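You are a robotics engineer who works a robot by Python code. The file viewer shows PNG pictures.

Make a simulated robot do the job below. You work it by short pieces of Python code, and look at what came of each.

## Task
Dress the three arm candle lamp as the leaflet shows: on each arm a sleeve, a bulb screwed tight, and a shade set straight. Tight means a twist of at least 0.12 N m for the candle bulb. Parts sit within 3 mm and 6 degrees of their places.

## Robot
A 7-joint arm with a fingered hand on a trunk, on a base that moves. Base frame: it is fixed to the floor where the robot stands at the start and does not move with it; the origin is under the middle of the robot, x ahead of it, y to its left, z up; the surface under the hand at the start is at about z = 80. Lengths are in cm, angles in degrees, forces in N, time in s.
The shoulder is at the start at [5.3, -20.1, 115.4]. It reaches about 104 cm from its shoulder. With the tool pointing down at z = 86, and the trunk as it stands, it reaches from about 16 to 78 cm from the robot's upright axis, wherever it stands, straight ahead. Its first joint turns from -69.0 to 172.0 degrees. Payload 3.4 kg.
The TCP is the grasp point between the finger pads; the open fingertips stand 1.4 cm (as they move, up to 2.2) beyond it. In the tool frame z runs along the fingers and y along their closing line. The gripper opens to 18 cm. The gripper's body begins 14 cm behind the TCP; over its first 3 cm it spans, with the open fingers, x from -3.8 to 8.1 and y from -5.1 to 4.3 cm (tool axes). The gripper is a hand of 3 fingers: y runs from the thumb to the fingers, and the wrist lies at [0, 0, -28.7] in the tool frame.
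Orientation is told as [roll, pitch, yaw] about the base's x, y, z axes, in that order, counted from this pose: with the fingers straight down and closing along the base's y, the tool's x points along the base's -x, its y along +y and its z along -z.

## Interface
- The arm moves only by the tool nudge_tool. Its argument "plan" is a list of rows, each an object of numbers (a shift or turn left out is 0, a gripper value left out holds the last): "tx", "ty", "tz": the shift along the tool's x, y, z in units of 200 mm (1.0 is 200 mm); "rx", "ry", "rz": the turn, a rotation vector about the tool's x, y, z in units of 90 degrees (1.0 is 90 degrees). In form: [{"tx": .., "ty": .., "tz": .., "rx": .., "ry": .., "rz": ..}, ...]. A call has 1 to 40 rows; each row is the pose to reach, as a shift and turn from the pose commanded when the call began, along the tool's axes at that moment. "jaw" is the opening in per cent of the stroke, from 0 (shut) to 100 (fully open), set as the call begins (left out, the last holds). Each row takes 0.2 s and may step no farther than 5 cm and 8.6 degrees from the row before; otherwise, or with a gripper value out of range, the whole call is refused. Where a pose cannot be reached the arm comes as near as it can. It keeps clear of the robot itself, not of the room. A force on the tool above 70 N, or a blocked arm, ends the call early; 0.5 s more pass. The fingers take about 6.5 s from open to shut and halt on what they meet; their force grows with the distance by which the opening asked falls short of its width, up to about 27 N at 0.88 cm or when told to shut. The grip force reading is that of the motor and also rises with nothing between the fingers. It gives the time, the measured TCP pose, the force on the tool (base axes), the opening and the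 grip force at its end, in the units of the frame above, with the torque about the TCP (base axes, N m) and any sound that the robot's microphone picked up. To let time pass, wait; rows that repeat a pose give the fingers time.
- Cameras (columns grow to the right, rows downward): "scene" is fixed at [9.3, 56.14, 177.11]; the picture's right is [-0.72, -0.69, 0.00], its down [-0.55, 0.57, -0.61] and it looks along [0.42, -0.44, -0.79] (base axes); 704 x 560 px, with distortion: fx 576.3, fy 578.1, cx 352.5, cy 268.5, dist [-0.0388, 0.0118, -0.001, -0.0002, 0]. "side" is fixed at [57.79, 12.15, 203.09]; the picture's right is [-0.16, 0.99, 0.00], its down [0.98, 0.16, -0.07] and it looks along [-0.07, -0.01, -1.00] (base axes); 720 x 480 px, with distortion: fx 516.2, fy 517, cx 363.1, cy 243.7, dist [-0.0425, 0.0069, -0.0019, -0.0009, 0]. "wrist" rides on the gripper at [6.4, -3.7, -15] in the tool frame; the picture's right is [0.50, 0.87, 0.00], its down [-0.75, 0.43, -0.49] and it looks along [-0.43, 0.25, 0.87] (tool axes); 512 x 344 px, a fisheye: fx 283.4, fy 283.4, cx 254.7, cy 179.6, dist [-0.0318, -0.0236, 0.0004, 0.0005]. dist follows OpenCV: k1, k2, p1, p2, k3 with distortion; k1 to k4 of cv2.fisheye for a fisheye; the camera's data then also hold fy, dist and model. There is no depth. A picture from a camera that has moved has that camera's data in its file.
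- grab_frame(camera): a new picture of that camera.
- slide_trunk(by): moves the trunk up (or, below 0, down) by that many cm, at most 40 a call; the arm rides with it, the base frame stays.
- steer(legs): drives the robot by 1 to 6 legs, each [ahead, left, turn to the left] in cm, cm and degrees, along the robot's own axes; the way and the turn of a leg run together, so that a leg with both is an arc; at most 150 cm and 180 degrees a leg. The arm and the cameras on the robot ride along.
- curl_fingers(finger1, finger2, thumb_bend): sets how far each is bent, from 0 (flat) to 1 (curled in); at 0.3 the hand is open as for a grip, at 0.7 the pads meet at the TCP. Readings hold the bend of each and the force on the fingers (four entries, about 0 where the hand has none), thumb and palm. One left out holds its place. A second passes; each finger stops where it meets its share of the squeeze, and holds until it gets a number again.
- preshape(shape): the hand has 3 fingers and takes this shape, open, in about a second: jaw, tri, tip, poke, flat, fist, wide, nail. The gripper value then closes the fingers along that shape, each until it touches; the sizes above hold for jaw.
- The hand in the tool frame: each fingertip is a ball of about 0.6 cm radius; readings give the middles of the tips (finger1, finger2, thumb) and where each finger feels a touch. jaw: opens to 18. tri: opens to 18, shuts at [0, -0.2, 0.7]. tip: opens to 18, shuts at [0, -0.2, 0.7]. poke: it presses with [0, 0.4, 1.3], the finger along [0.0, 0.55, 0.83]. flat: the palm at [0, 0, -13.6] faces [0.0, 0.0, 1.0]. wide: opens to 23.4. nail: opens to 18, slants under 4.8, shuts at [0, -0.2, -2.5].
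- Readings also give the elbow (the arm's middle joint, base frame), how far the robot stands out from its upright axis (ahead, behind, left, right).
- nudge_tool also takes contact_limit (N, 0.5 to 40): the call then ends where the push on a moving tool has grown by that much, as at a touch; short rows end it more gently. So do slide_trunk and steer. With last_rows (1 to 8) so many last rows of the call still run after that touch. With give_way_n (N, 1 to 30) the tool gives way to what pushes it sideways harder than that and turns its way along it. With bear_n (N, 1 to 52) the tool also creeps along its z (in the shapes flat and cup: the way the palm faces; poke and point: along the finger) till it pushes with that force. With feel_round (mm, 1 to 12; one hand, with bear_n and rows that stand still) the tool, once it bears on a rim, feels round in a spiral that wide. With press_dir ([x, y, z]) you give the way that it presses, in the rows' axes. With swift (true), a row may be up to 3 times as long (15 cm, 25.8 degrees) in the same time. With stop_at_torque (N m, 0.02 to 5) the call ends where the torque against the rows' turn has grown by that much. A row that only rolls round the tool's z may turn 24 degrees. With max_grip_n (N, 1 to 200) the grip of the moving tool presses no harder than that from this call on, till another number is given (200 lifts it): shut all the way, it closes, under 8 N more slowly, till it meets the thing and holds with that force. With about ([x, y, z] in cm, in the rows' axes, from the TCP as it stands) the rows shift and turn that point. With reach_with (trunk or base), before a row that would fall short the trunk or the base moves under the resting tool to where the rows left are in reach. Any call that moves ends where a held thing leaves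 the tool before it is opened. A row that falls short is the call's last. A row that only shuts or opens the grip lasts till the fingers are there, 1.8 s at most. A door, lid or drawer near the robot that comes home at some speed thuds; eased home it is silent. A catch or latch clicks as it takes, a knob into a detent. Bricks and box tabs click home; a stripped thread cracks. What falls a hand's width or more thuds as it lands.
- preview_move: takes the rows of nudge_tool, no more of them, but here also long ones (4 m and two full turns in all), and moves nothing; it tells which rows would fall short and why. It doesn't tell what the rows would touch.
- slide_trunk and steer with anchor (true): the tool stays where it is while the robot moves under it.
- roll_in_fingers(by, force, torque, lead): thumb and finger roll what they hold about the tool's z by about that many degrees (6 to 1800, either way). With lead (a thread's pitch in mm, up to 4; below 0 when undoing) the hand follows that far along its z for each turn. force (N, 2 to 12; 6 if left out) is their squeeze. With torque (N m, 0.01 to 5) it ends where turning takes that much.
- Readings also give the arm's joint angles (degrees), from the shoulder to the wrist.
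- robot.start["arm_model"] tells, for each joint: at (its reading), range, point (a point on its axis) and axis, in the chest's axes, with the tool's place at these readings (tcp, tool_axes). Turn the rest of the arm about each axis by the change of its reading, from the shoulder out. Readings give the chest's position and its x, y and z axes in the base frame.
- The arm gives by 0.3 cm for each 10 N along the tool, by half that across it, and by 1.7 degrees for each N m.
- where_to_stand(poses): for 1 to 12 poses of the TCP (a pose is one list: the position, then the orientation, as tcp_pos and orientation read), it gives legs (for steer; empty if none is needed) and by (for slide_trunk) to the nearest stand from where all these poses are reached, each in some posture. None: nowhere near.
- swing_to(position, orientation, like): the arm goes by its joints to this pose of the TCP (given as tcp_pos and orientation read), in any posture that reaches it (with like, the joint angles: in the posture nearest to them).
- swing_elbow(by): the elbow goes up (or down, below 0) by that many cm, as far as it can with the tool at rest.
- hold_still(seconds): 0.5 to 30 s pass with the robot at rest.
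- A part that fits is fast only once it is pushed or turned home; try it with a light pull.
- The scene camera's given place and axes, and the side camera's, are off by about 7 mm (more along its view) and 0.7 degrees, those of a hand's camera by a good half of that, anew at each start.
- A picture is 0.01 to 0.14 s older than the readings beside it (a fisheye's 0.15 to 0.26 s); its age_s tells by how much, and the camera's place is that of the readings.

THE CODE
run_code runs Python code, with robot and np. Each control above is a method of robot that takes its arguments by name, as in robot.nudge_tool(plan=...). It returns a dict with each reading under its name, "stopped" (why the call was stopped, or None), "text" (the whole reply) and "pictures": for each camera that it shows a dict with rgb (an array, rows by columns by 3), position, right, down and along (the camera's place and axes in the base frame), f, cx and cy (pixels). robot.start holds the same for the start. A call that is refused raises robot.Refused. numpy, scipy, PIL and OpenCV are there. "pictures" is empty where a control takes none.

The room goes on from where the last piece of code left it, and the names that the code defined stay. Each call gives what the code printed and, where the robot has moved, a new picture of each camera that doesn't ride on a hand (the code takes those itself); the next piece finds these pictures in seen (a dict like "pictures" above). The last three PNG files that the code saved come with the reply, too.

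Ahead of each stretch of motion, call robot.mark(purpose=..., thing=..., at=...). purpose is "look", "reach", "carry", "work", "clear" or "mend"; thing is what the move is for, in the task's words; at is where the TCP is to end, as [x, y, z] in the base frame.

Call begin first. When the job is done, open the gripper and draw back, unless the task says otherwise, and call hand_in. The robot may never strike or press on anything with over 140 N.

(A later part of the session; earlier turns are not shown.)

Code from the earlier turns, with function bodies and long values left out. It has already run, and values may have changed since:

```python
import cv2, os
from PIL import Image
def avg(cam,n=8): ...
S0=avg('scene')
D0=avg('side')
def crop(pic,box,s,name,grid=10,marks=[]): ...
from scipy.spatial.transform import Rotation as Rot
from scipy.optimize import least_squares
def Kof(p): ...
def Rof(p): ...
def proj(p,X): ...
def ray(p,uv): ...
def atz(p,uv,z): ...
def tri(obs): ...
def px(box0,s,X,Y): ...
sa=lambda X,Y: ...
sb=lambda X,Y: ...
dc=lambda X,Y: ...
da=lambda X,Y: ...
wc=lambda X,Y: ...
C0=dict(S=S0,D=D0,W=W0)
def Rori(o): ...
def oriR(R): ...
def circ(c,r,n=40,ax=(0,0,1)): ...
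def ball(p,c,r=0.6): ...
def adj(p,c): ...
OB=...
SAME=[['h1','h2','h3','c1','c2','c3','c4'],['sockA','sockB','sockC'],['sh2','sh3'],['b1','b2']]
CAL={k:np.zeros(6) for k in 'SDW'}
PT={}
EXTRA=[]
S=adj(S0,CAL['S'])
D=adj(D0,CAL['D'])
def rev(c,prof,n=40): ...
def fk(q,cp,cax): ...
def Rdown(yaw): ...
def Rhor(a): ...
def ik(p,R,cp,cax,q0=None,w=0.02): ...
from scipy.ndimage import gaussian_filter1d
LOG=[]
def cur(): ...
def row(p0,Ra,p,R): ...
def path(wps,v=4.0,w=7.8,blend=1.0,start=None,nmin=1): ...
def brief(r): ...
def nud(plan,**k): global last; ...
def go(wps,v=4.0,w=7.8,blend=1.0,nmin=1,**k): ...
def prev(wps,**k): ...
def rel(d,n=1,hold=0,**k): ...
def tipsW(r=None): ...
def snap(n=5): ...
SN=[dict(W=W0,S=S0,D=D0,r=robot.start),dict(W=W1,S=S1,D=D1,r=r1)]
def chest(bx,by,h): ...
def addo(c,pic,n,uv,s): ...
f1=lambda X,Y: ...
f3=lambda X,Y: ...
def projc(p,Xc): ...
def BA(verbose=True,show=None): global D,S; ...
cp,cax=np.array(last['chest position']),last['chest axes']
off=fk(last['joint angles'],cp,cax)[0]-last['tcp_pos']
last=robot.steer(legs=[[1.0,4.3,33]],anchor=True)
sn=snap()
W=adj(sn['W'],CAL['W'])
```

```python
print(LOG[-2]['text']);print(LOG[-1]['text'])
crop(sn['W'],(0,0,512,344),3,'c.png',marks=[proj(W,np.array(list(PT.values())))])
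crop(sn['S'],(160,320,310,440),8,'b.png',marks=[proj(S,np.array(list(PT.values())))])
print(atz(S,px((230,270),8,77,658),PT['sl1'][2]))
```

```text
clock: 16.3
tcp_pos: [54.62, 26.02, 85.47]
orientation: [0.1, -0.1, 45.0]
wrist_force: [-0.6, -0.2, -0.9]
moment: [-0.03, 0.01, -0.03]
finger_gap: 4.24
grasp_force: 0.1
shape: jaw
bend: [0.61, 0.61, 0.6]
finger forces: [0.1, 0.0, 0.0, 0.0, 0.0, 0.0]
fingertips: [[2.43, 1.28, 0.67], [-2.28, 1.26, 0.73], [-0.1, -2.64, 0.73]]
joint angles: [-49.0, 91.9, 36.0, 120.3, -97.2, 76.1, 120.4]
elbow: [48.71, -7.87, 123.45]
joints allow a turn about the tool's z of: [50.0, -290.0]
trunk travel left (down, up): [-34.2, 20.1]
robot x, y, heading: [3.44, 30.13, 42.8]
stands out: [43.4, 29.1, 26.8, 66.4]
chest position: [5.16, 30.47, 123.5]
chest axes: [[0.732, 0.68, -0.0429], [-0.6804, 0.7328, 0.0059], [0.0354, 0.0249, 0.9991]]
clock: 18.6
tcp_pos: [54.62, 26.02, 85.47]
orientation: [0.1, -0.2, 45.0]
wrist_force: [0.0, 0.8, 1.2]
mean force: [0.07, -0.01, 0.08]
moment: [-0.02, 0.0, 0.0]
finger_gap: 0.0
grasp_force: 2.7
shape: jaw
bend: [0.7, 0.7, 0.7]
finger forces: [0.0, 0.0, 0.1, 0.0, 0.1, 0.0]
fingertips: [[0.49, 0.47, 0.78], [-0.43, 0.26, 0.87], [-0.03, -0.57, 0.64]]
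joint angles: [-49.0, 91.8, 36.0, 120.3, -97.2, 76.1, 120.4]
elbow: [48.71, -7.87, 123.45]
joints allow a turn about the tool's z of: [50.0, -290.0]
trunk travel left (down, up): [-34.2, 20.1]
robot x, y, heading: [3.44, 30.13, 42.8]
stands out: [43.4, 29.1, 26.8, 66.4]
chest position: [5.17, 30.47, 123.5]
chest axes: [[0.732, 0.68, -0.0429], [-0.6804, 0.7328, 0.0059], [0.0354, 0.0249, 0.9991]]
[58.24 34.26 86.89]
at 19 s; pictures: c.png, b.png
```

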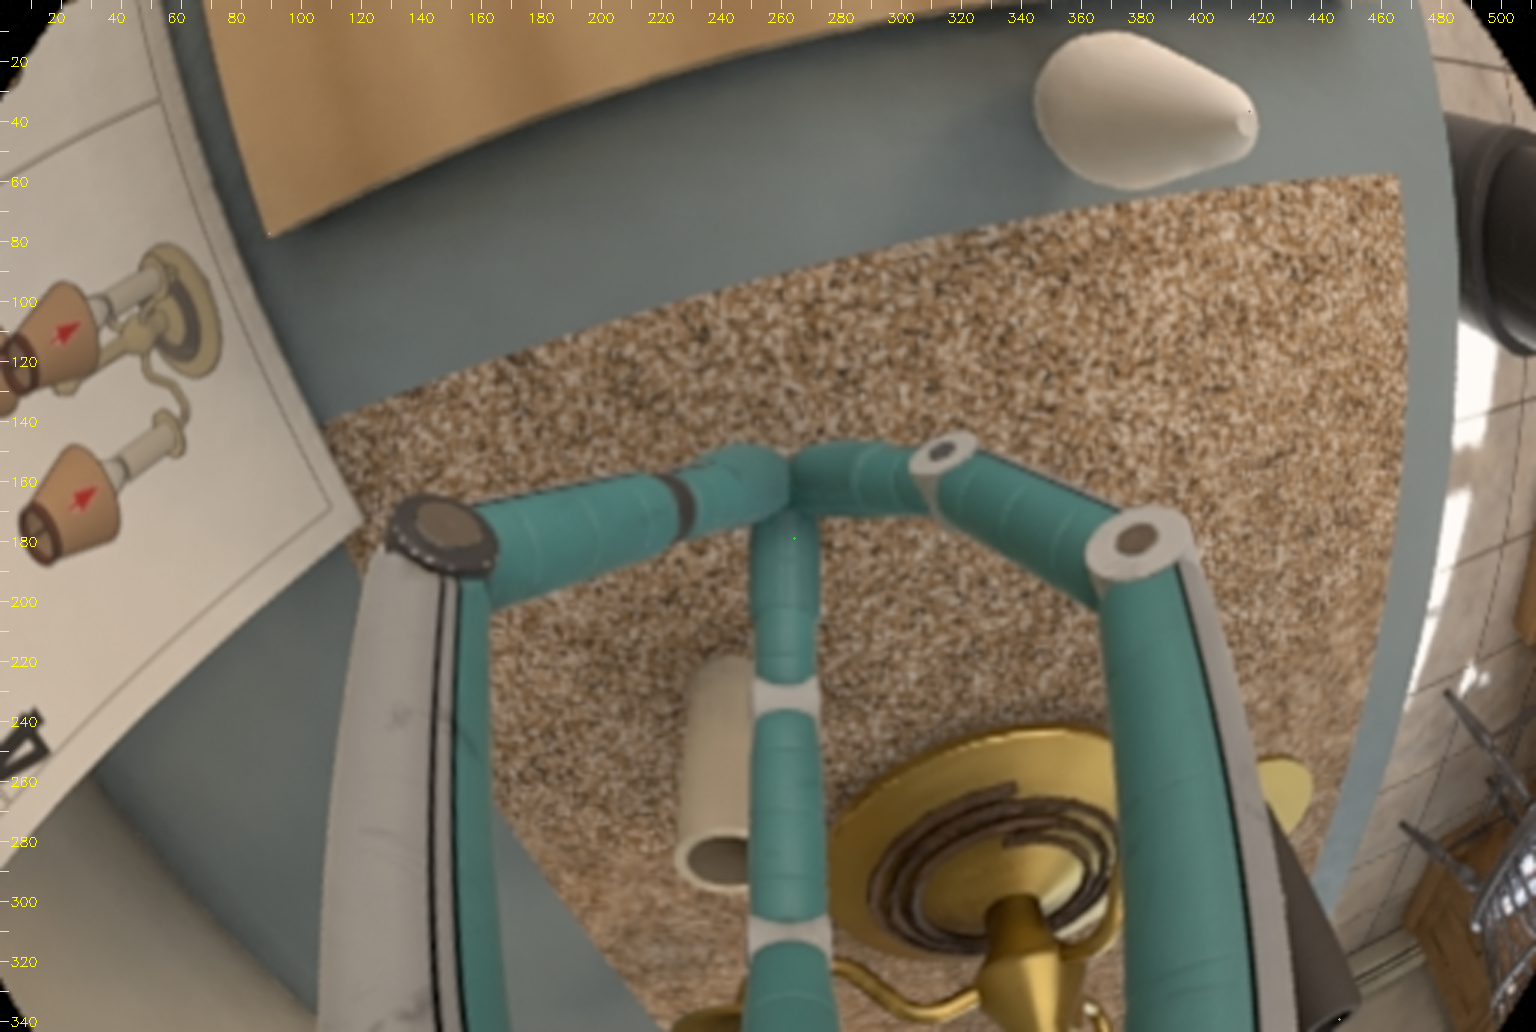

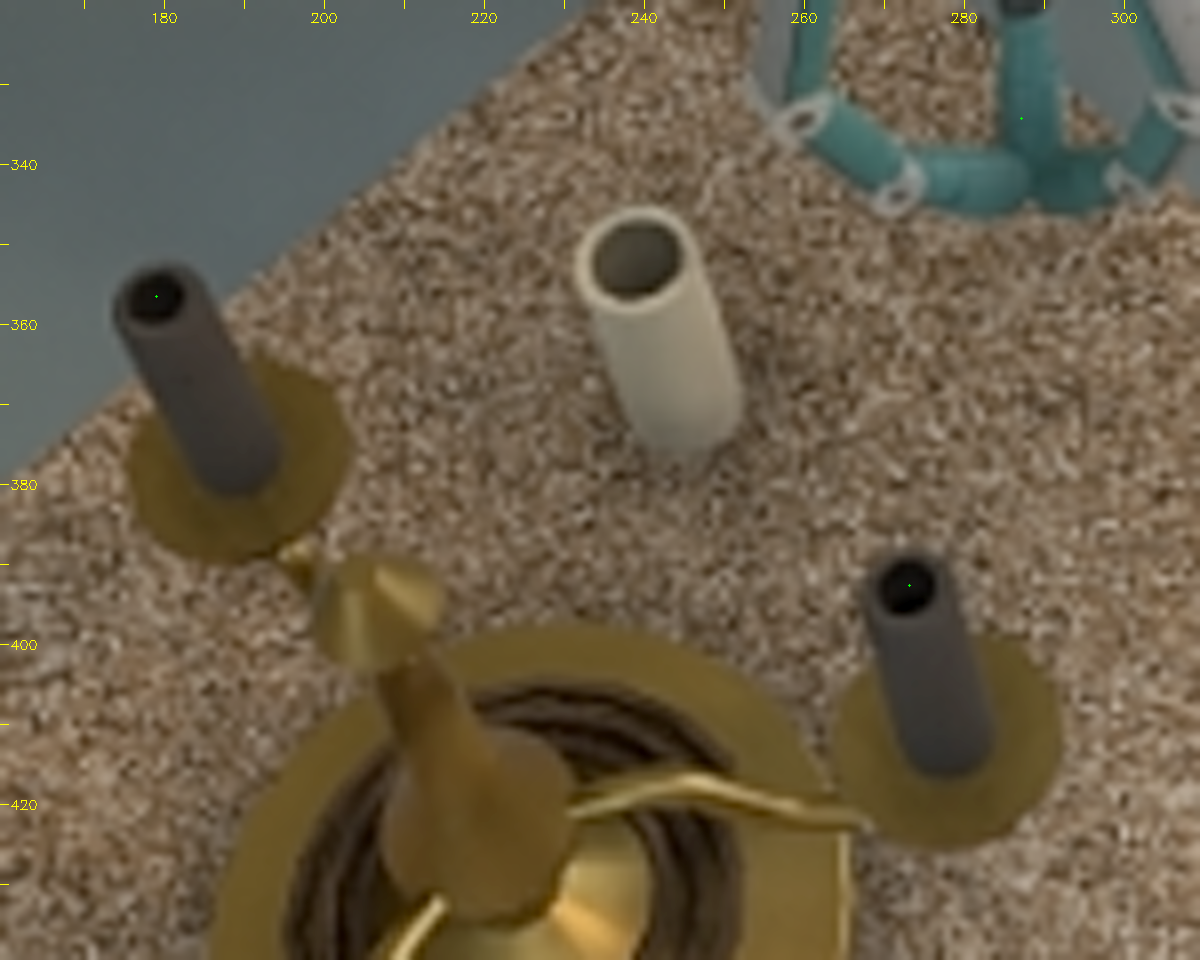

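```python
X,e=tri([(S,px((160,320),8,638,258)),(W,f3(728,861))]);print(X,e)
PT1=np.r_[X[:2],PT['sl1'][2]]
robot.mark(purpose='mend',thing='sleeve',at=[float(X[0]),float(X[1]),85.5])
go([([54.8,26.6,90.5],Rdown(65)),([X[0],X[1],90.5],Rdown(95)),([X[0],X[1],85.5],Rdown(95))],v=1.6,jaw=27)
def view(sn,M,boxW=(180,90,340,230),tipm=True):
    W=adj(sn['W'],CAL['W']); M=np.vstack(M); t=tipsW(sn['r']) if tipm else []
    u,v=proj(S,sn['r']['tcp_pos'])[0].astype(int)
    a=crop(sn['W'],boxW,840/(boxW[3]-boxW[1]),None,marks=[ball(W,x) for x in t]+[proj(W,M)])
    b=crop(sn['S'],(u-45,v-45,u+45,v+60),8,None,marks=[ball(S,x) for x in t]+[proj(S,M)])
    h=min(a.shape[0],b.shape[0]); Image.fromarray(np.hstack([a[:h],b[:h]])).save('v.png'); return W
SLV=[(1.4,0),(1.02,0),(1.4,-6.8)]
sn=snap(); W=view(sn,[rev(PT1,SLV)])
```

```text
[58.25 34.28 87.04] [array([-0.4, -0.4]), array([ 1. , -0.7])]
clock: 22.0 | tcp_pos: [58.27, 34.25, 85.38] | orientation: [0.1, 0.5, 94.9] | wrist_force: [0.2, -0.3, -0.2] | moment: [-0.01, 0.02, -0.01] | finger_gap: 4.85 | grasp_force: 0.1 | finger forces: [0.0, 0.1, 0.0, 0.0, 0.1, 0.1] | fingertips: [[2.75, 1.56, 0.71], [-2.54, 1.66, 0.69], [-0.04, -2.92, 0.69]] | joint angles: [-51.6, 115.9, 29.5, 109.1, -83.8, 60.2, 73.3] | elbow: [54.6, 3.7, 131.94] | joints allow a turn about the tool's z of: [100.0, -240.0]
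at 22 s; pictures: scene, side, v.png
```

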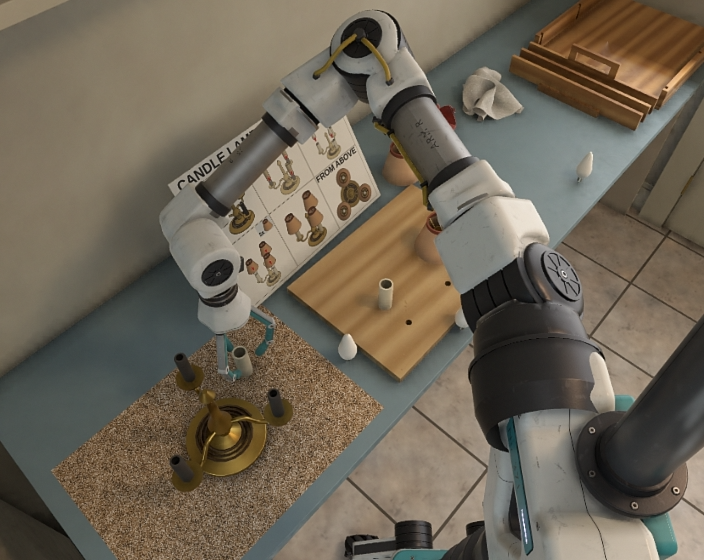

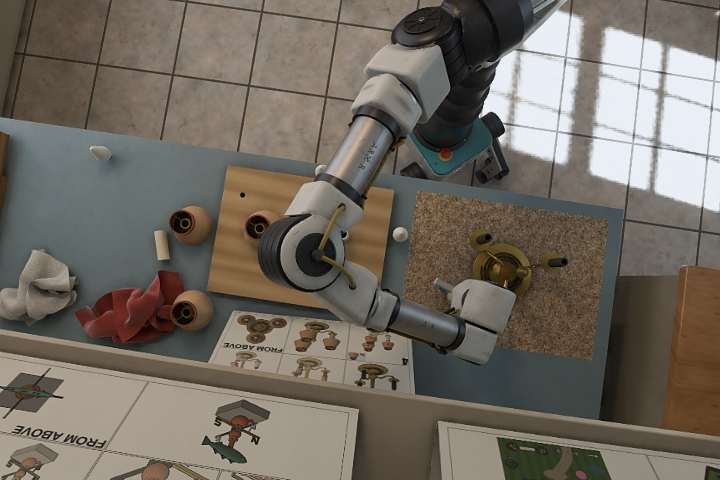

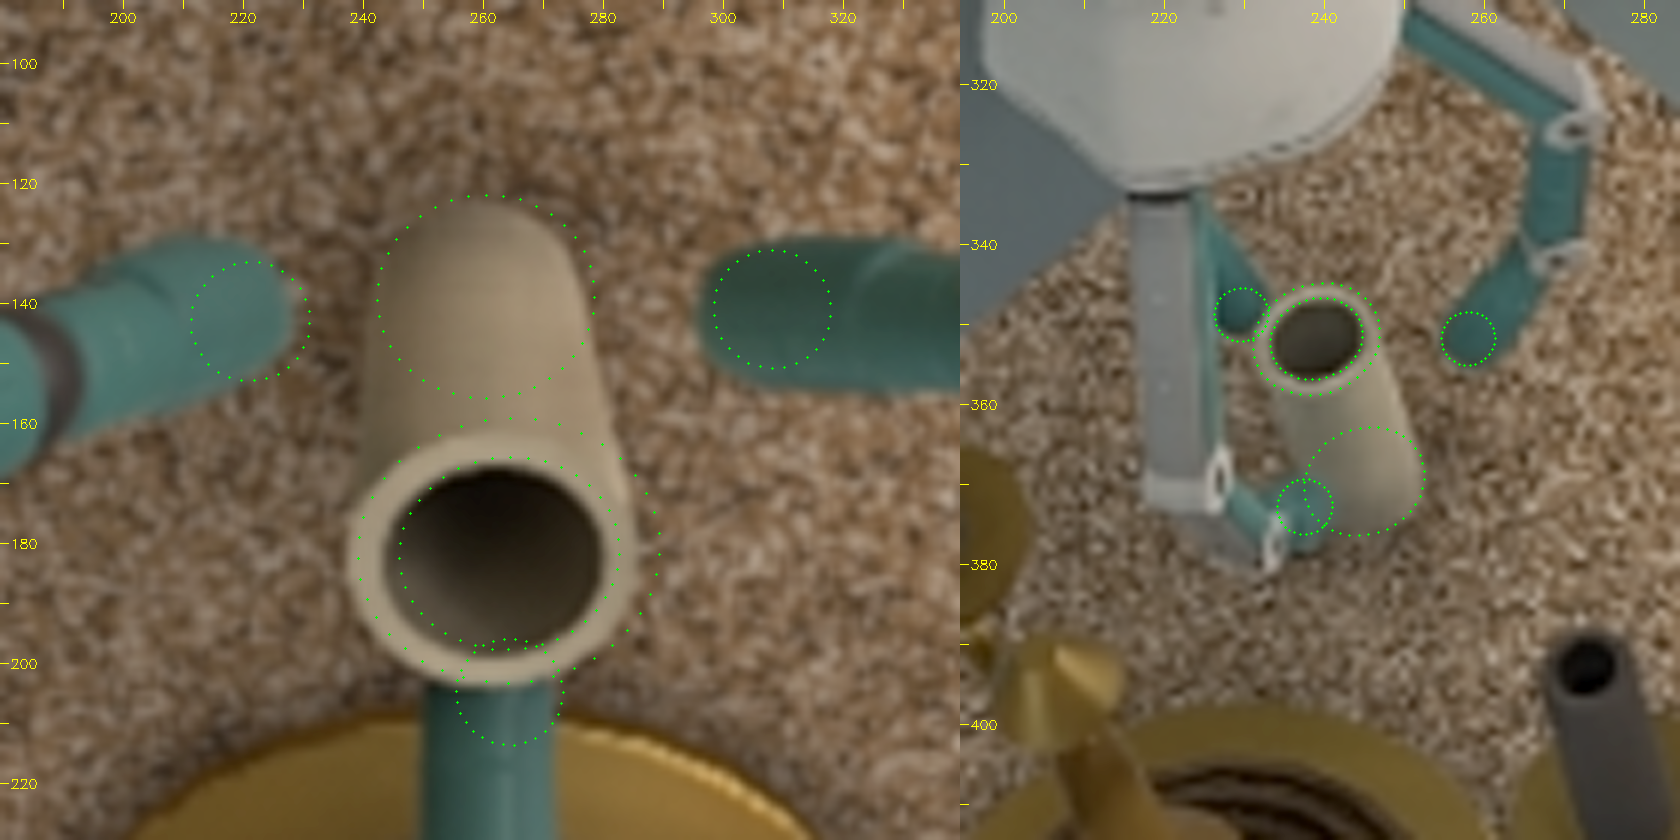

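```python
snA=sn
nud([{}],jaw=0,max_grip_n=7)
sn=snap(); W=view(sn,[rev(PT1,SLV)])
```

```text
clock: 23.5 | tcp_pos: [58.27, 34.26, 85.37] | orientation: [0.1, 0.3, 94.9] | wrist_force: [-0.7, 0.3, -0.1] | mean force: [0.11, 0.16, -0.05] | moment: [-0.01, 0.0, -0.02] | finger_gap: 2.26 | grasp_force: 6.6 | finger forces: [5.9, 5.8, 0.0, 0.0, 5.8, 0.1] | fingertips: [[1.47, 0.84, 0.7], [-1.59, 0.89, 0.76], [0.02, -1.64, 0.66]] | touch: [[1.1, 0.69, 0.68], [-1.16, 0.74, 0.73], [-0.04, -1.28, 0.7]] | joint angles: [-51.6, 115.9, 29.5, 109.1, -83.8, 60.2, 73.3] | elbow: [54.6, 3.7, 131.94] | joints allow a turn about the tool's z of: [100.0, -240.0]
at 24 s; pictures: scene, side, v.png
```

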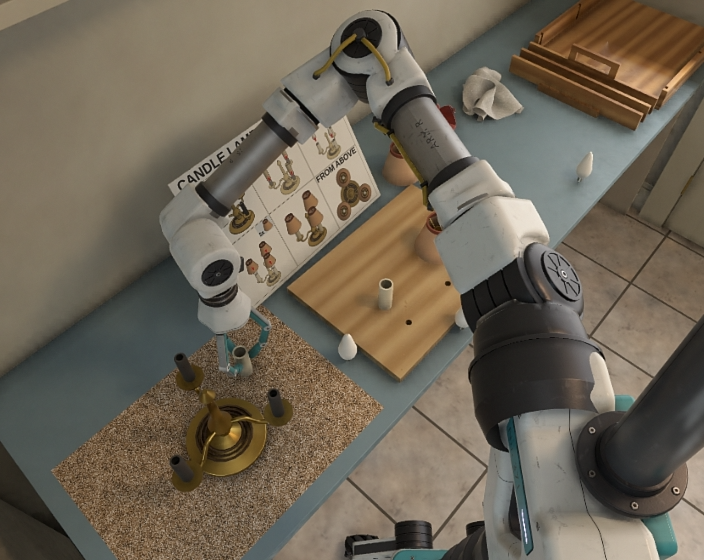

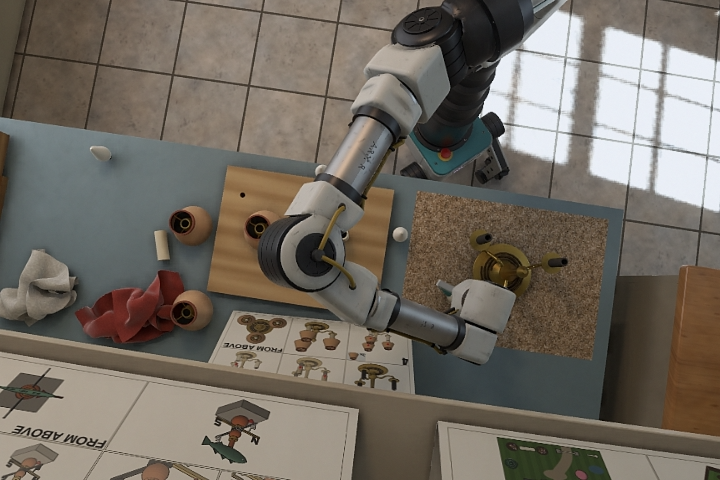

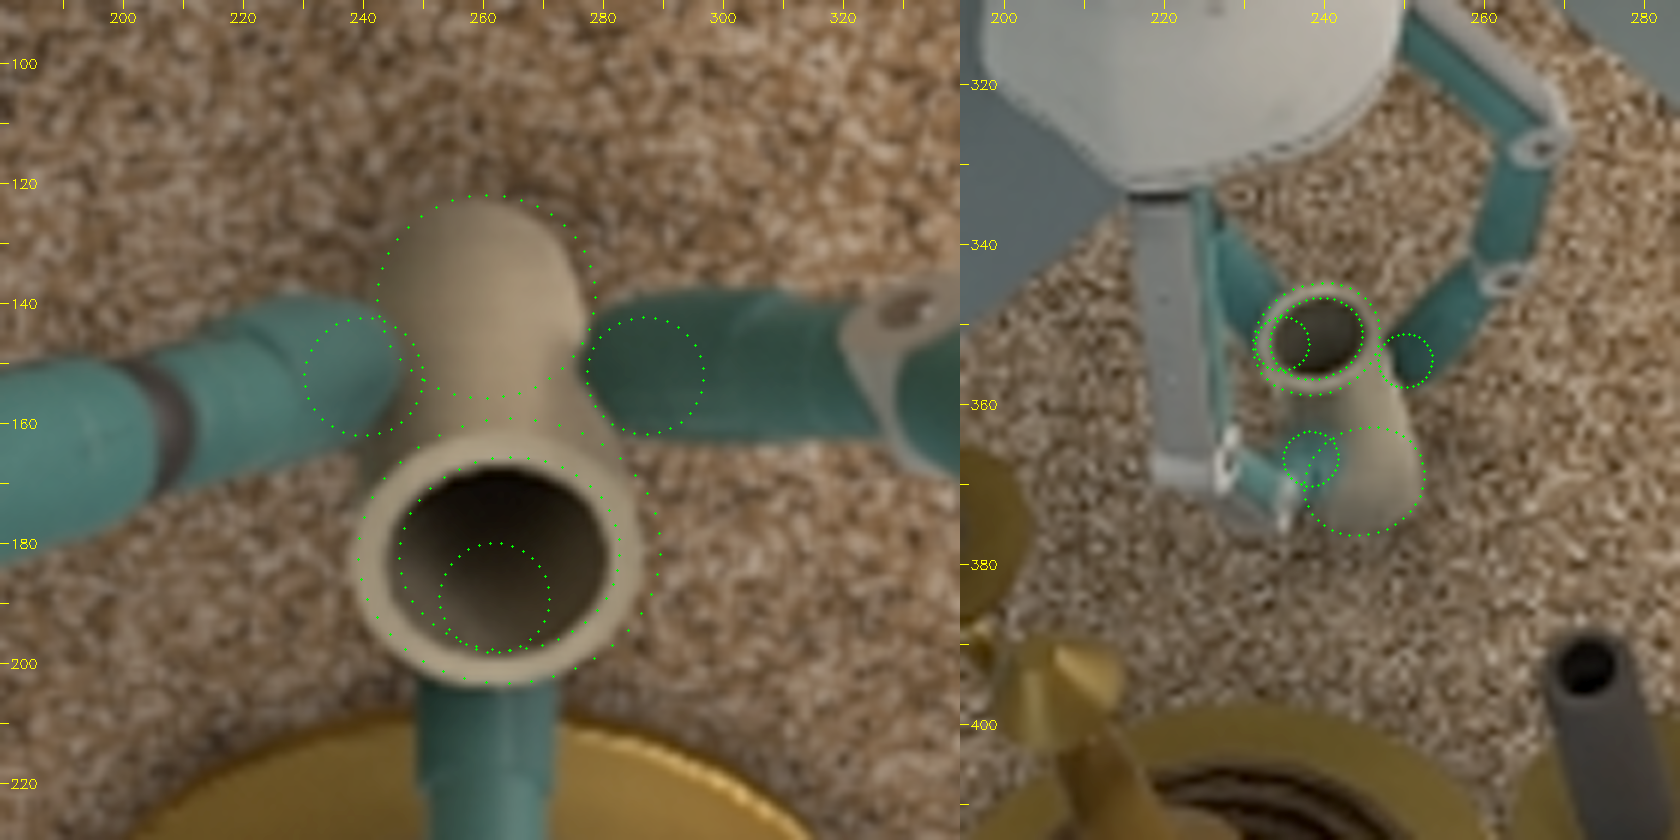

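```python
snB=sn
A=PT['sockA']
robot.mark(purpose='carry',thing='sleeve',at=[float(A[0]),float(A[1]),92.8])
p,R=cur()
go([([p[0],p[1],93],Rdown(95)),([p[0]-3,p[1],104],Rdown(90)),([A[0],A[1],105.8],Rdown(85))],v=3.0)
sn=snap()
SOCK=[(0.93,0),(0.55,0),(2.4,-7.1)]
W=view(sn,[rev(A,SOCK)],boxW=(190,70,330,210))
crop(sn['W'],(0,0,512,344),3,'c.png',marks=[proj(W,np.array(list(PT.values())))])
```

```text
clock: 26.6 | tcp_pos: [44.82, 37.09, 105.91] | orientation: [0.2, -0.1, 85.1] | wrist_force: [0.0, -0.5, 0.0] | moment: [-0.02, 0.02, 0.01] | finger_gap: 2.34 | grasp_force: 7.0 | finger forces: [6.4, 6.4, 0.0, 0.0, 5.6, 0.1] | fingertips: [[1.47, 0.84, 0.7], [-1.59, 0.89, 0.76], [-0.03, -1.6, 0.56]] | touch: [[1.09, 0.68, 0.69], [-1.23, 0.8, 0.7], [0.05, -1.12, 0.71]] | joint angles: [-26.8, 120.6, 38.1, 127.0, -65.8, 78.2, 99.5] | elbow: [50.75, 2.58, 140.91] | joints allow a turn about the tool's z of: [90.0, -270.0]
at 27 s; pictures: scene, side, v.png, c.png
```

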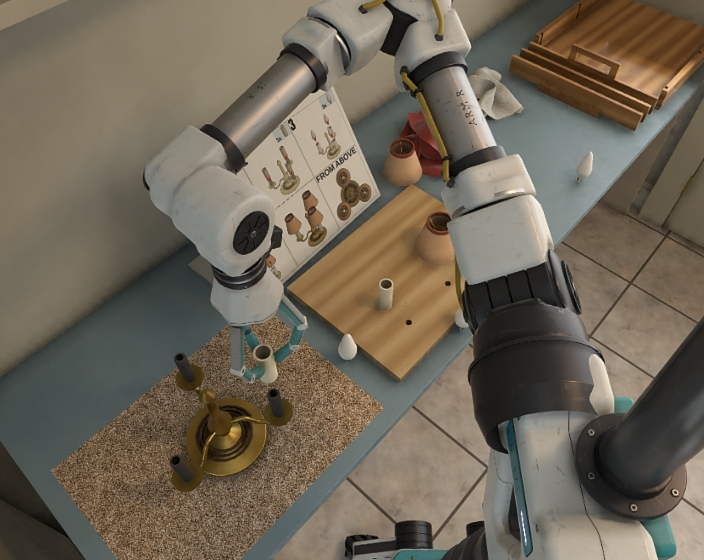

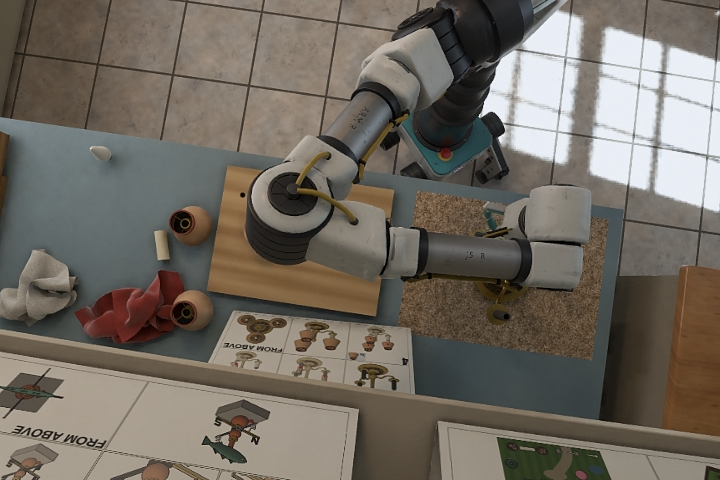

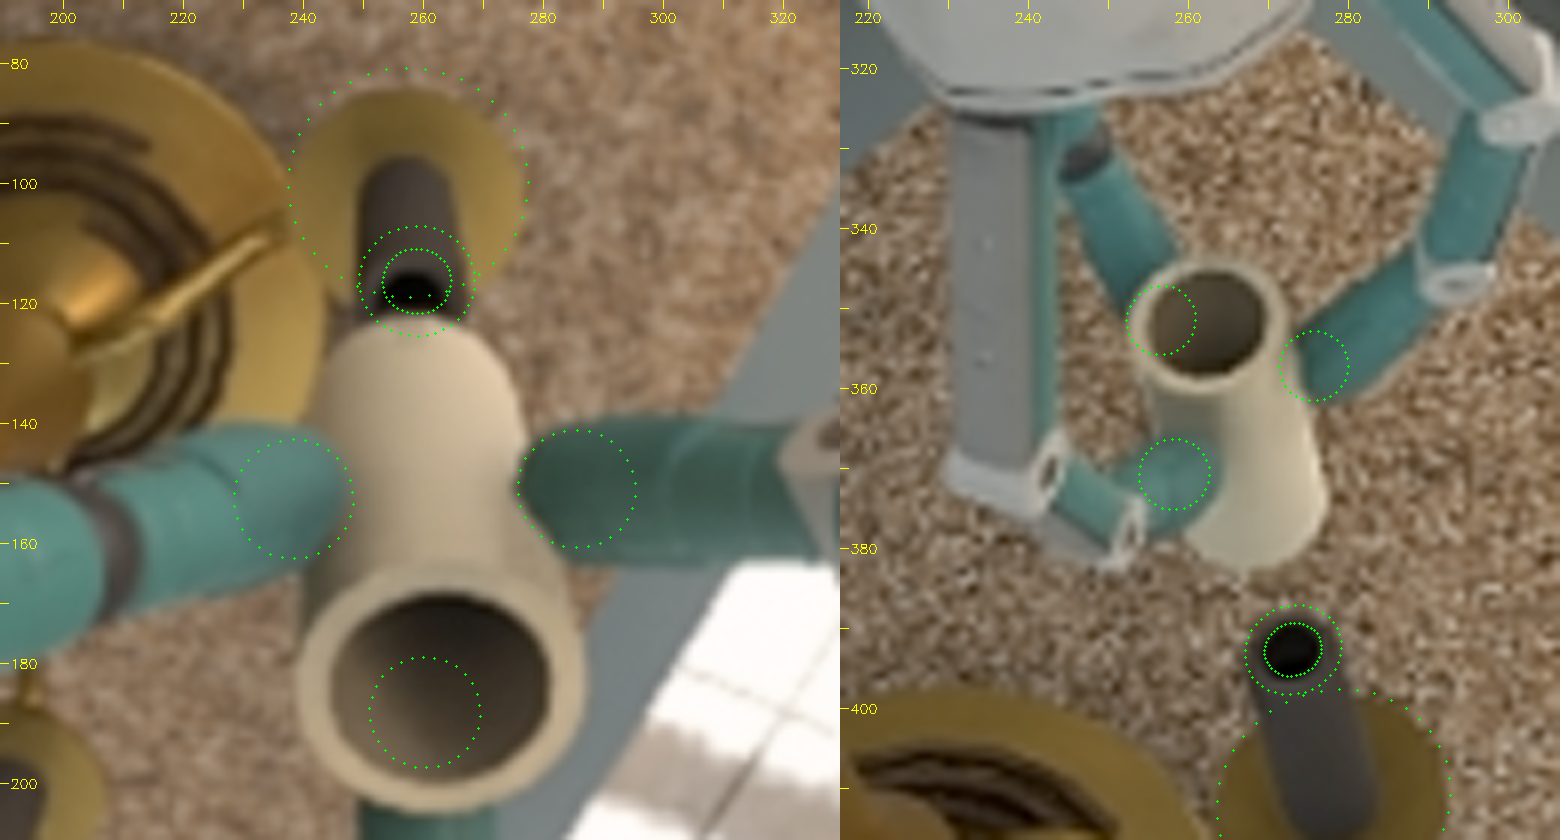

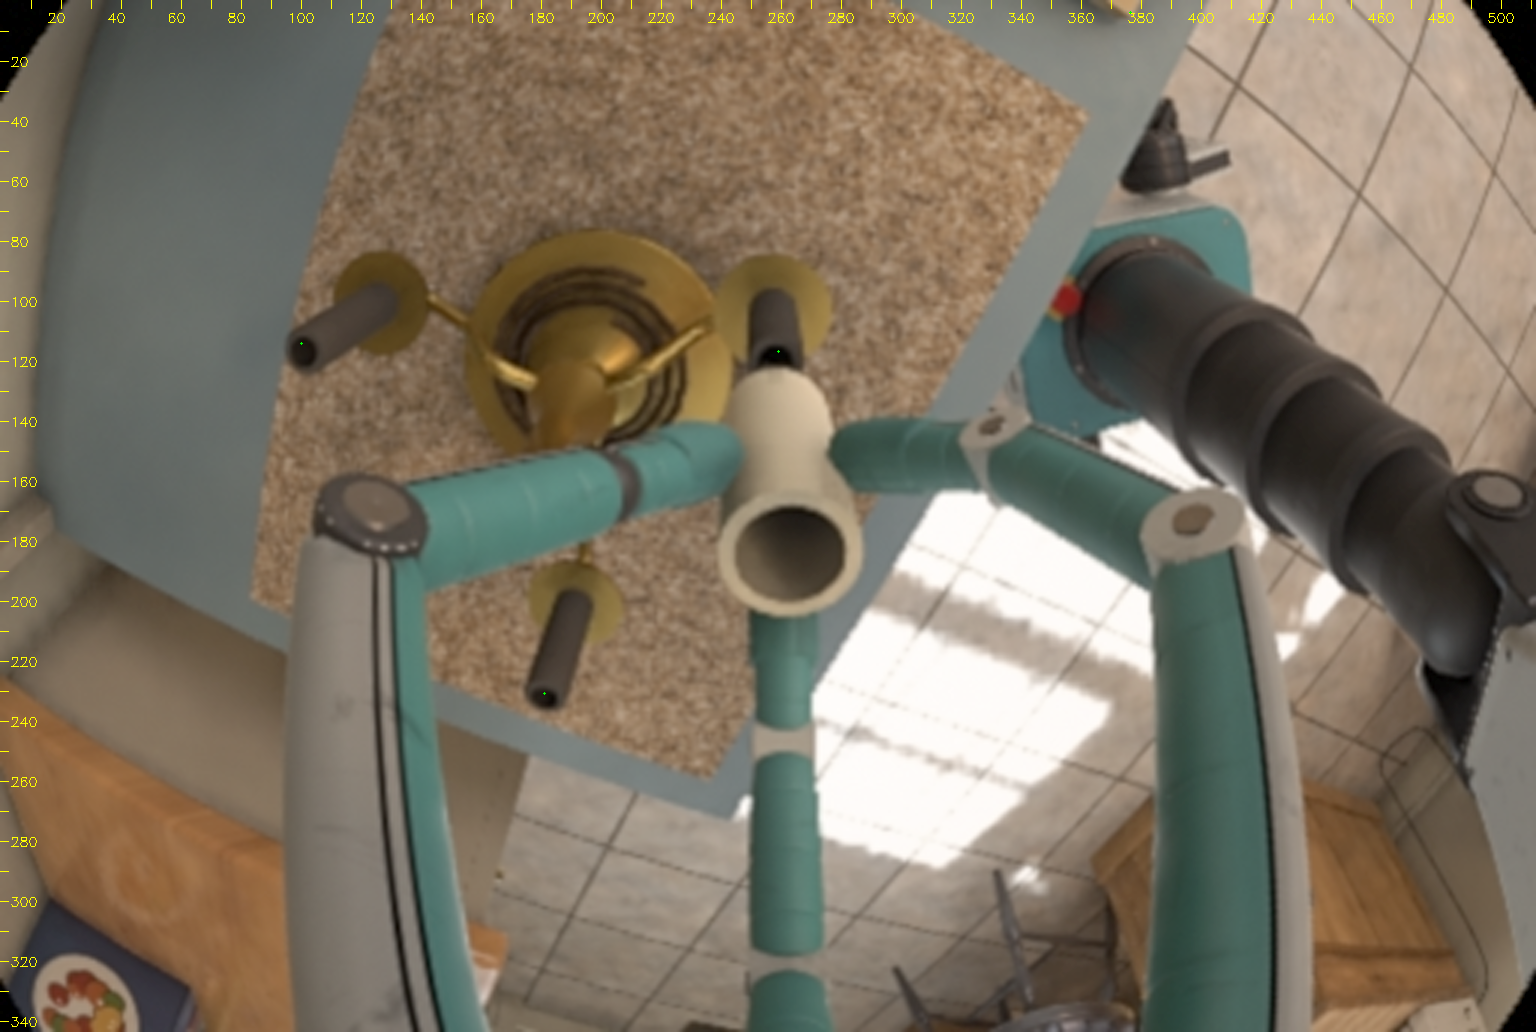

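```python
from scipy.ndimage import map_coordinates
def gray(p): return p['rgb'].astype(float).mean(2)
def edges(img,uv,nrm,pol,rng=3.):
    s=np.arange(-rng,rng+.01,0.1); pts=uv[:,None,:]+s[None,:,None]*nrm[:,None,:]
    if img.ndim==2:
        v=map_coordinates(img,[pts[...,1],pts[...,0]],order=3,mode='nearest'); g=gaussian_filter1d(v,4,axis=1,order=1,mode='nearest')*10; g=g*pol if pol else abs(g)
    else:
        g=np.sqrt(sum((gaussian_filter1d(map_coordinates(img[...,c].astype(float),[pts[...,1],pts[...,0]],order=3,mode='nearest'),4,axis=1,order=1,mode='nearest')*10)**2 for c in range(3)))
    i=g.argmax(1); ok=(i>3)&(i<len(s)-4); a=np.arange(len(uv))
    return pts[a,i],g[a,i]*ok
def cuv(p,c,r,ax=(0,0,1),n=48):
    uv=proj(p,circ(c,r,n,ax)); t=np.roll(uv,-1,0)-np.roll(uv,1,0); nr=np.c_[t[:,1],-t[:,0]]; nr/=np.linalg.norm(nr,axis=1)[:,None]
    nr*=np.sign(((uv-uv.mean(0))*nr).sum(1))[:,None]; return uv,nr
def fitc(p,c,r,pol=1,uv0=None,sel=None,fixr=False,img=None,rng=2.5,ax=(0,0,1)):
    img=gray(p) if img is None else img; c=np.array(c,float); Rm=Rof(p)
    if uv0 is not None: c=p['position']+ray(p,uv0)*np.linalg.norm(c-p['position'])
    d=c-p['position'];d/=np.linalg.norm(d);e1=np.cross(d,Rm[:,1]);e1/=np.linalg.norm(e1);e2=np.cross(d,e1)
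    for it in range(3):
        uv,nr=cuv(p,c,r,ax); E,g=edges(img,uv,nr,pol,rng if it==0 else min(rng,1.8)); m=g>0.25*np.percentile(g,70)
        if sel: m&=sel(uv,nr)
        f=lambda x:((cuv(p,c+x[0]*e1+x[1]*e2,r+(0 if fixr else x[2]),ax)[0]-E)*nr).sum(1)[m]
        s=least_squares(f,np.zeros(3),loss='cauchy',f_scale=0.4); c=c+s.x[0]*e1+s.x[1]*e2; r=r+(0 if fixr else s.x[2])
    return proj(p,c)[0],r,np.std(s.fun),c
# bundle adjustment, second form: true tool pose = reading + error
OB2=[]
def snidx(pic):
    for i,s_ in enumerate(SN):
        if s_['W'] is pic: return i
for c,pic,n,uv,s_ in OB:
    if isinstance(n,str): OB2.append((c,snidx(pic) if c=='W' else None,n,uv,s_))
    else:
        i=int(np.argmin([np.linalg.norm(tipsW(q['r'])-n,axis=1).min() for q in SN[:3]])); r_=SN[i]['r']
        OB2.append((c,i,Rori(r_['orientation']).T@(n-r_['tcp_pos']),uv,s_*1.3))
HE_R=Rot.from_matrix([Rori(q['r']['orientation']).T@Rof(q['W']) for q in SN]).mean().as_matrix()
HE_t=np.mean([Rori(q['r']['orientation']).T@(q['W']['position']-q['r']['tcp_pos']) for q in SN],0)
print(HE_t,[ (Rori(q['r']['orientation']).T@(q['W']['position']-q['r']['tcp_pos'])) for q in SN])
def pose0(i):
    q=SN[i]; Ra=Rof(q['W'])@HE_R.T; pa=q['W']['position']-Ra@HE_t
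    return (pa+q['r']['tcp_pos'])/2, Rot.from_matrix([Ra,Rori(q['r']['orientation'])]).mean().as_matrix()
rod=lambda v:cv2.Rodrigues(np.radians(np.array(v,float)))[0]
PE={}
def pose(i):
    i%=len(SN); p,R=pose0(i); e=PE.get(i,np.zeros(6)); return p+e[:3],rod(e[3:])@R
def wcam(i):
    p,R=pose(i); q=dict(SN[i]['W']); q['position']=p+R@HE_t; q['right'],q['down'],q['along']=(R@HE_R).T; return adj(q,CAL['W'])
def tcam(i):
    q=dict(SN[i]['W']); q['position']=HE_t; q['right'],q['down'],q['along']=HE_R.T; return adj(q,CAL['W'])
def scam(i): return adj(SN[i]['S'],CAL['S'])
def dcam(i): return adj(SN[i]['D'],CAL['D'])
def BA(show=('sock','T')):
    global S,D
    names=sorted({o[2] for o in OB2 if isinstance(o[2],str)}); ids=sorted({o[1] for o in OB2 if o[1] is not None}); P0={i:pose0(i) for i in ids}; N=18+3*len(names)
    G={}
    for o in OB2: G.setdefault((o[0],o[1]),[]).append(o)
    GG=[(k,g,np.array([not isinstance(o[2],str) or o[2][0]=='T' for o in g]),np.array([o[3] for o in g]),np.array([o[4] for o in g])[:,None]) for k,g in G.items()]
    RC={k:Rof(C0[k]) for k in 'SD'}
    x0=np.r_[CAL['S'],CAL['D'],CAL['W'],np.concatenate([PT[n] for n in names]),np.concatenate([PE.get(k,np.zeros(6)) for k in ids])]
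    def un(x): return dict(S=x[:6],D=x[6:12],W=x[12:18]),{n:x[18+3*i:21+3*i] for i,n in enumerate(names)},{k:x[N+6*i:N+6*i+6] for i,k in enumerate(ids)}
    def f(x):
        c,pt,pe=un(x); r=[]; cr={k:rod(c[k][3:]) for k in c}
        for (k,i),g,m,uv,sg in GG:
            X=np.array([pt[o[2]] if isinstance(o[2],str) else o[2] for o in g])
            if i is not None: p=P0[i][0]+pe[i][:3];R=rod(pe[i][3:])@P0[i][1]
            if k=='W': X[~m]=(X[~m]-p)@R; Xc=(X-HE_t)@HE_R
            else:
                if m.any(): X[m]=X[m]@R.T+p
                Xc=(X-C0[k]['position'])@RC[k]
            r.append(((projc(C0[k],(Xc-c[k][:3])@cr[k])-uv)/sg).ravel())
        for k in 'SD': r.append(c[k]/[.5,.5,.9,.5,.5,.5])
        r.append(c['W']/[.3,.3,.4,.35,.35,.35])
        for k in pe: r.append(pe[k]/[.07,.07,.07,.15,.15,.15])
        for g in SAME:
            z=np.array([pt[n][2] for n in g]); r.append((z-z.mean())/0.03)
        for e in EXTRA: r.append(np.atleast_1d(e(pt)))
        return np.concatenate(r)
    s=least_squares(f,x0,loss='soft_l1',f_scale=2,ftol=1e-5); c,pt,pe=un(s.x); CAL.update(c); PT.update(pt); PE.update(pe)
    sc,sp,_=un(np.sqrt(np.diag(np.linalg.pinv(s.jac.T@s.jac))))
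    S=adj(S0,CAL['S']);D=adj(D0,CAL['D'])
    print('cost',round(s.cost,1),len(s.fun),CAL,sc['W'])
    for n in names:
        if n.startswith(show): print(n,pt[n],sp[n])
    for k in ids[-6:]: print(k,pe[k])
    for i,o in enumerate([o for g in G.values() for o in g]):
        if np.abs(s.fun[2*i:2*i+2]).max()>2.2: print('  big',o[0],o[1],o[2],s.fun[2*i:2*i+2]*o[4])
def ob(c,i,n,uv,s_): OB2.append((c,None if i is None else i%len(SN),n,np.array(uv,float),s_))
# sub-pixel refit of the round features
for j,(c,i,n,uv,s_) in enumerate(OB2):
    if isinstance(n,str) and n[:2] in('so','sl','h1','h2','h3'):
        p={'S':S,'D':D}[c] if c!='W' else wcam(i)
        if c=='W' and n[:2]=='so': continue
        u,r_,sd,_=fitc(p,PT[n],1.02 if n[:2]=='sl' else .57,1,uv0=uv,rng=1.3)
        print(c,i,n,u-uv,round(r_,2),round(sd,2)); OB2[j]=(c,i,n,u,0.2)
iA,iB,iC=len(SN)-3,len(SN)-2,len(SN)-1
PT['sl1b']=PT1.copy(); PT['T1']=np.array([0,0,-1.52])
for c,i,n,p,X in [('S',iA,'sl1b',scam(iA),PT1),('W',iA,'sl1b',wcam(iA),PT1)]+[(c,i,'T1',f(i),pose(i)[0]+pose(i)[1]@PT['T1']) for i in (iB,iC) for c,f in(('S',scam),('W',wcam))]:
    u,r_,sd,_=fitc(p,X,1.02,1,rng=4 if c=='W' else 2);print(c,i,n,u,r_,sd); ob(c,i,n,u,0.2)
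for n,uv in dict(sockB=f3(304,353),sockC=f3(545,697),sockA=(258.3,119.6)).items():
    u,r_,sd,_=fitc(wcam(iC),PT[n],.55,1,uv0=uv,rng=1.5,sel=(lambda uv,nr:uv[:,1]<120) if n=='sockA' else None,fixr=n=='sockA');print(n,u,uv,r_,sd);ob('W',iC,n,u,0.4)
EXTRA.append(lambda pt:pt['T1'][:2]/0.04)
BA()
```

```text
[  6.42  -3.74 -15.  ] [array([  6.41,  -3.65, -15.  ]), array([  6.57,  -3.75, -14.96]), array([  6.52,  -3.65, -15.07]), array([  6.38,  -3.75, -14.92]), array([  6.23,  -3.78, -15.02]), array([  6.45,  -3.82, -15.03]), array([  6.41,  -3.82, -15.05]), array([  6.37,  -3.68, -14.97])]
S None sockA [0.09 0.38] 0.59 0.26
D None sockA [ 0.66 -0.41] 0.73 0.4
S None sockB [-0.    0.15] 0.61 0.3
D None sockB [0.12 0.22] 0.58 0.18
S None sockC [0.14 0.08] 0.59 0.24
D None sockC [ 0.46 -0.26] 0.68 0.36
S None sl1 [0.02 0.11] 1.02 0.08
D None sl1 [-0.07  0.03] 1.02 0.07
W 0 sl1 [-0.05  0.14] 0.9 0.09
S None sl2 [0.08 0.05] 1.02 0.1
D None sl2 [ 0.06 -0.22] 1.01 0.07
W 0 sl2 [0.21 0.23] 0.97 0.09
S None h1 [0.05 0.12] 0.58 0.08
D None h1 [-0.02  0.3 ] 0.59 0.1
W 0 h1 [0.04 0.26] 0.53 0.11
S None h2 [0.09 0.16] 0.6 0.07
D None h2 [-0.05  0.09] 0.59 0.11
W 0 h2 [0.2  0.42] 0.56 0.09
S None h3 [0.04 0.27] 0.58 0.07
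D None h3 [0.08 0.21] 0.58 0.08
W 0 h3 [0.09 0.32] 0.54 0.06
W 1 h3 [0.19 0.13] 0.53 0.09
W 1 sl2 [-0.05  0.23] 0.96 0.11
W 1 sl1 [0.15 0.12] 0.94 0.11
W 2 sl1 [0.29 1.16] 1.02 0.14
S 5 sl1b [239.1  351.98] 1.021688999827529 0.07766772814172215
W 5 sl1b [261.77 183.6 ] 1.023162468467279 0.1369859316831268
S 6 T1 [239.37 351.61] 1.0238689314624838 0.09785525104412023
W 6 T1 [262.42 183.62] 1.026474230078783 0.1557781472094492
S 7 T1 [262.41 352.  ] 1.0348116982206514 0.09630551536957146
W 7 T1 [262.92 184.72] 1.0274474543815433 0.1600228858269375
sockB [100.65 116.92] (100.83333333333333, 117.16666666666667) 0.5811752563230087 0.3720717329249104
sockC [180.73 232.68] (181.16666666666666, 231.83333333333334) 0.5994467175922111 0.3092854229503777
sockA [258.05 120.05] (258.3, 119.6) 0.55 0.08332260355817427
cost 40.7 232 {'S': array([ 0.16,  0.08,  0.06, -0.42, -0.15,  0.42]), 'D': array([ 0.18,  0.17,  0.59, -0.25,  0.22, -0.11]), 'W': array([-0.51, -0.15, -0.38,  0.72,  0.49, -0.21])} [0.05 0.07 0.09 0.14 0.13 0.14]
T1 [-0.02  0.06 -1.61] [0.03 0.04 0.11]
sockA [44.65 37.22 94.71] [0.06 0.06 0.13]
sockB [60.44 43.45 94.68] [0.09 0.07 0.14]
sockC [47.15 53.97 94.7 ] [0.09 0.08 0.14]
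0 [ 0.    0.04 -0.02 -0.01 -0.02  0.02]
1 [ 0.    0.03  0.05  0.08  0.06 -0.04]
2 [ 0.02  0.01 -0.    0.04 -0.02  0.07]
5 [-0.01 -0.01 -0.    0.   -0.    0.  ]
6 [-0.01 -0.02 -0.    0.   -0.    0.  ]
7 [-0.   -0.06 -0.02 -0.11 -0.08 -0.05]
  big W 0 [8.27 4.71 0.76] [-4.35  1.6 ]
  big W 6 T1 [0.22 0.47]
  big W 7 T1 [-0.28 -0.63]
at 27 s; pictures: none, as the robot has not moved
```

```python
from scipy.spatial import ConvexHull
def teal(p):
    a=p['rgb'].astype(int); m=((a[...,1]-a[...,0])>np.maximum(16,0.33*a[...,0]))
    return cv2.dilate(m.astype(np.uint8),np.ones((5,5)) if p['model']=='fisheye' else np.ones((3,3)))>0
def fitbody(cams,c,R,prof,rings=(),it=4,rng=3.,prior=(.5,.5,.5,5,5),sel=None):
    """body of revolution about R[:,2]; rings=[(r,z,pol)] are extra circles"""
    c=np.array(c,float);R=R.copy();L=rev([0,0,0],prof,72);c00=c.copy();R00=R.copy();x=np.zeros(5)
    ps=lambda x:(c00+x[:3],R00@rod([x[3],x[4],0]))
    for k in range(it):
        c,R=ps(x);dat=[]
        for ci,p in enumerate(cams):
            uv=proj(p,L@R.T+c);h=ConvexHull(uv).vertices;h=np.r_[h,h[0]]
            sl=np.r_[0,np.cumsum(np.linalg.norm(np.diff(uv[h],axis=0),axis=1))];t=np.arange(0,sl[-1],1.5)
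            Lp=np.array([np.interp(t,sl,L[h,j]) for j in range(3)]).T;u=proj(p,Lp@R.T+c)
            tg=np.roll(u,-1,0)-np.roll(u,1,0);nr=np.c_[tg[:,1],-tg[:,0]];nr/=np.linalg.norm(nr,axis=1)[:,None]
            rg=(rng if k<2 else 1.8)*(1 if p['model']=='fisheye' else .75)
            E,g=edges(p['rgb'],u,nr,0,rg);w=np.ones(len(u))
            for r_,z_,pol in rings:
                Lr=circ([0,0,z_],r_,48);u2=proj(p,Lr@R.T+c);tg=np.roll(u2,-1,0)-np.roll(u2,1,0);n2=np.c_[tg[:,1],-tg[:,0]];n2/=np.linalg.norm(n2,axis=1)[:,None];n2*=np.sign(((u2-u2.mean(0))*n2).sum(1))[:,None]
                E2,g2=edges(gray(p),u2,n2,pol,rg);Lp=np.vstack([Lp,Lr]);nr=np.vstack([nr,n2]);E=np.vstack([E,E2]);g=np.r_[g,g2];w=np.r_[w,np.ones(48)*1.5]
            H,Wd=p['rgb'].shape[:2]
            m=(g>8)&~teal(p)[np.clip(E[:,1].round().astype(int),0,H-1),np.clip(E[:,0].round().astype(int),0,Wd-1)]
            if sel: m&=sel(ci,Lp,E)
            dat.append((p,Lp[m],nr[m],E[m],w[m]))
        def f(x):
            c,R=ps(x);return np.concatenate([((proj(p,Lp@R.T+c)-E)*nr).sum(1)*w for p,Lp,nr,E,w in dat if len(Lp)]+[x/prior*0.5])
        s=least_squares(f,x,loss='cauchy',f_scale=0.4);x=s.x
    c,R=ps(x);print('fit n',[len(d[1]) for d in dat],'med',np.median(abs(s.fun)).round(2),'bias',np.median(s.fun).round(2));return c,R
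SLV=[(1.35,0),(1.35,-6.8)]
def body(c,R,prof,n=40): return rev([0,0,0],prof,n)@R.T+c
p,R=pose(-1)
c,Rb=fitbody([wcam(-1),scam(-1)],p+R@PT['T1'],np.eye(3),SLV,[(1.025,0,1)])
bot=c-6.8*Rb[:,2];print(c,bot,'in tool',R.T@(c-p),R.T@(bot-p),'tilt',np.degrees(Rb[:2,2]))
def view(i,M,boxW=(180,70,340,210),at=None):
    sn=SN[i];W=wcam(i); M=np.vstack(M)
    u,v=proj(S,sn['r']['tcp_pos'] if at is None else at)[0].astype(int)
    a=crop(sn['W'],boxW,840/(boxW[3]-boxW[1]),None,marks=[proj(W,M)])
    b=crop(sn['S'],(u-45,v-40,u+45,v+65),8,None,marks=[proj(S,M)])
    h=min(a.shape[0],b.shape[0]); Image.fromarray(np.hstack([a[:h],b[:h]])).save('v.png')
view(-1,[body(c,Rb,SLV),rev(PT['sockA'],SOCK)])
```

```text
fit n [152, 98] med 0.18 bias -0.09
[ 44.7   37.09 107.51] [ 44.89  37.02 100.72] in tool [-0.03  0.09 -1.64] [ 0.02 -0.13  5.16] tilt [-1.64  0.56]
at 27 s; pictures: v.png
```

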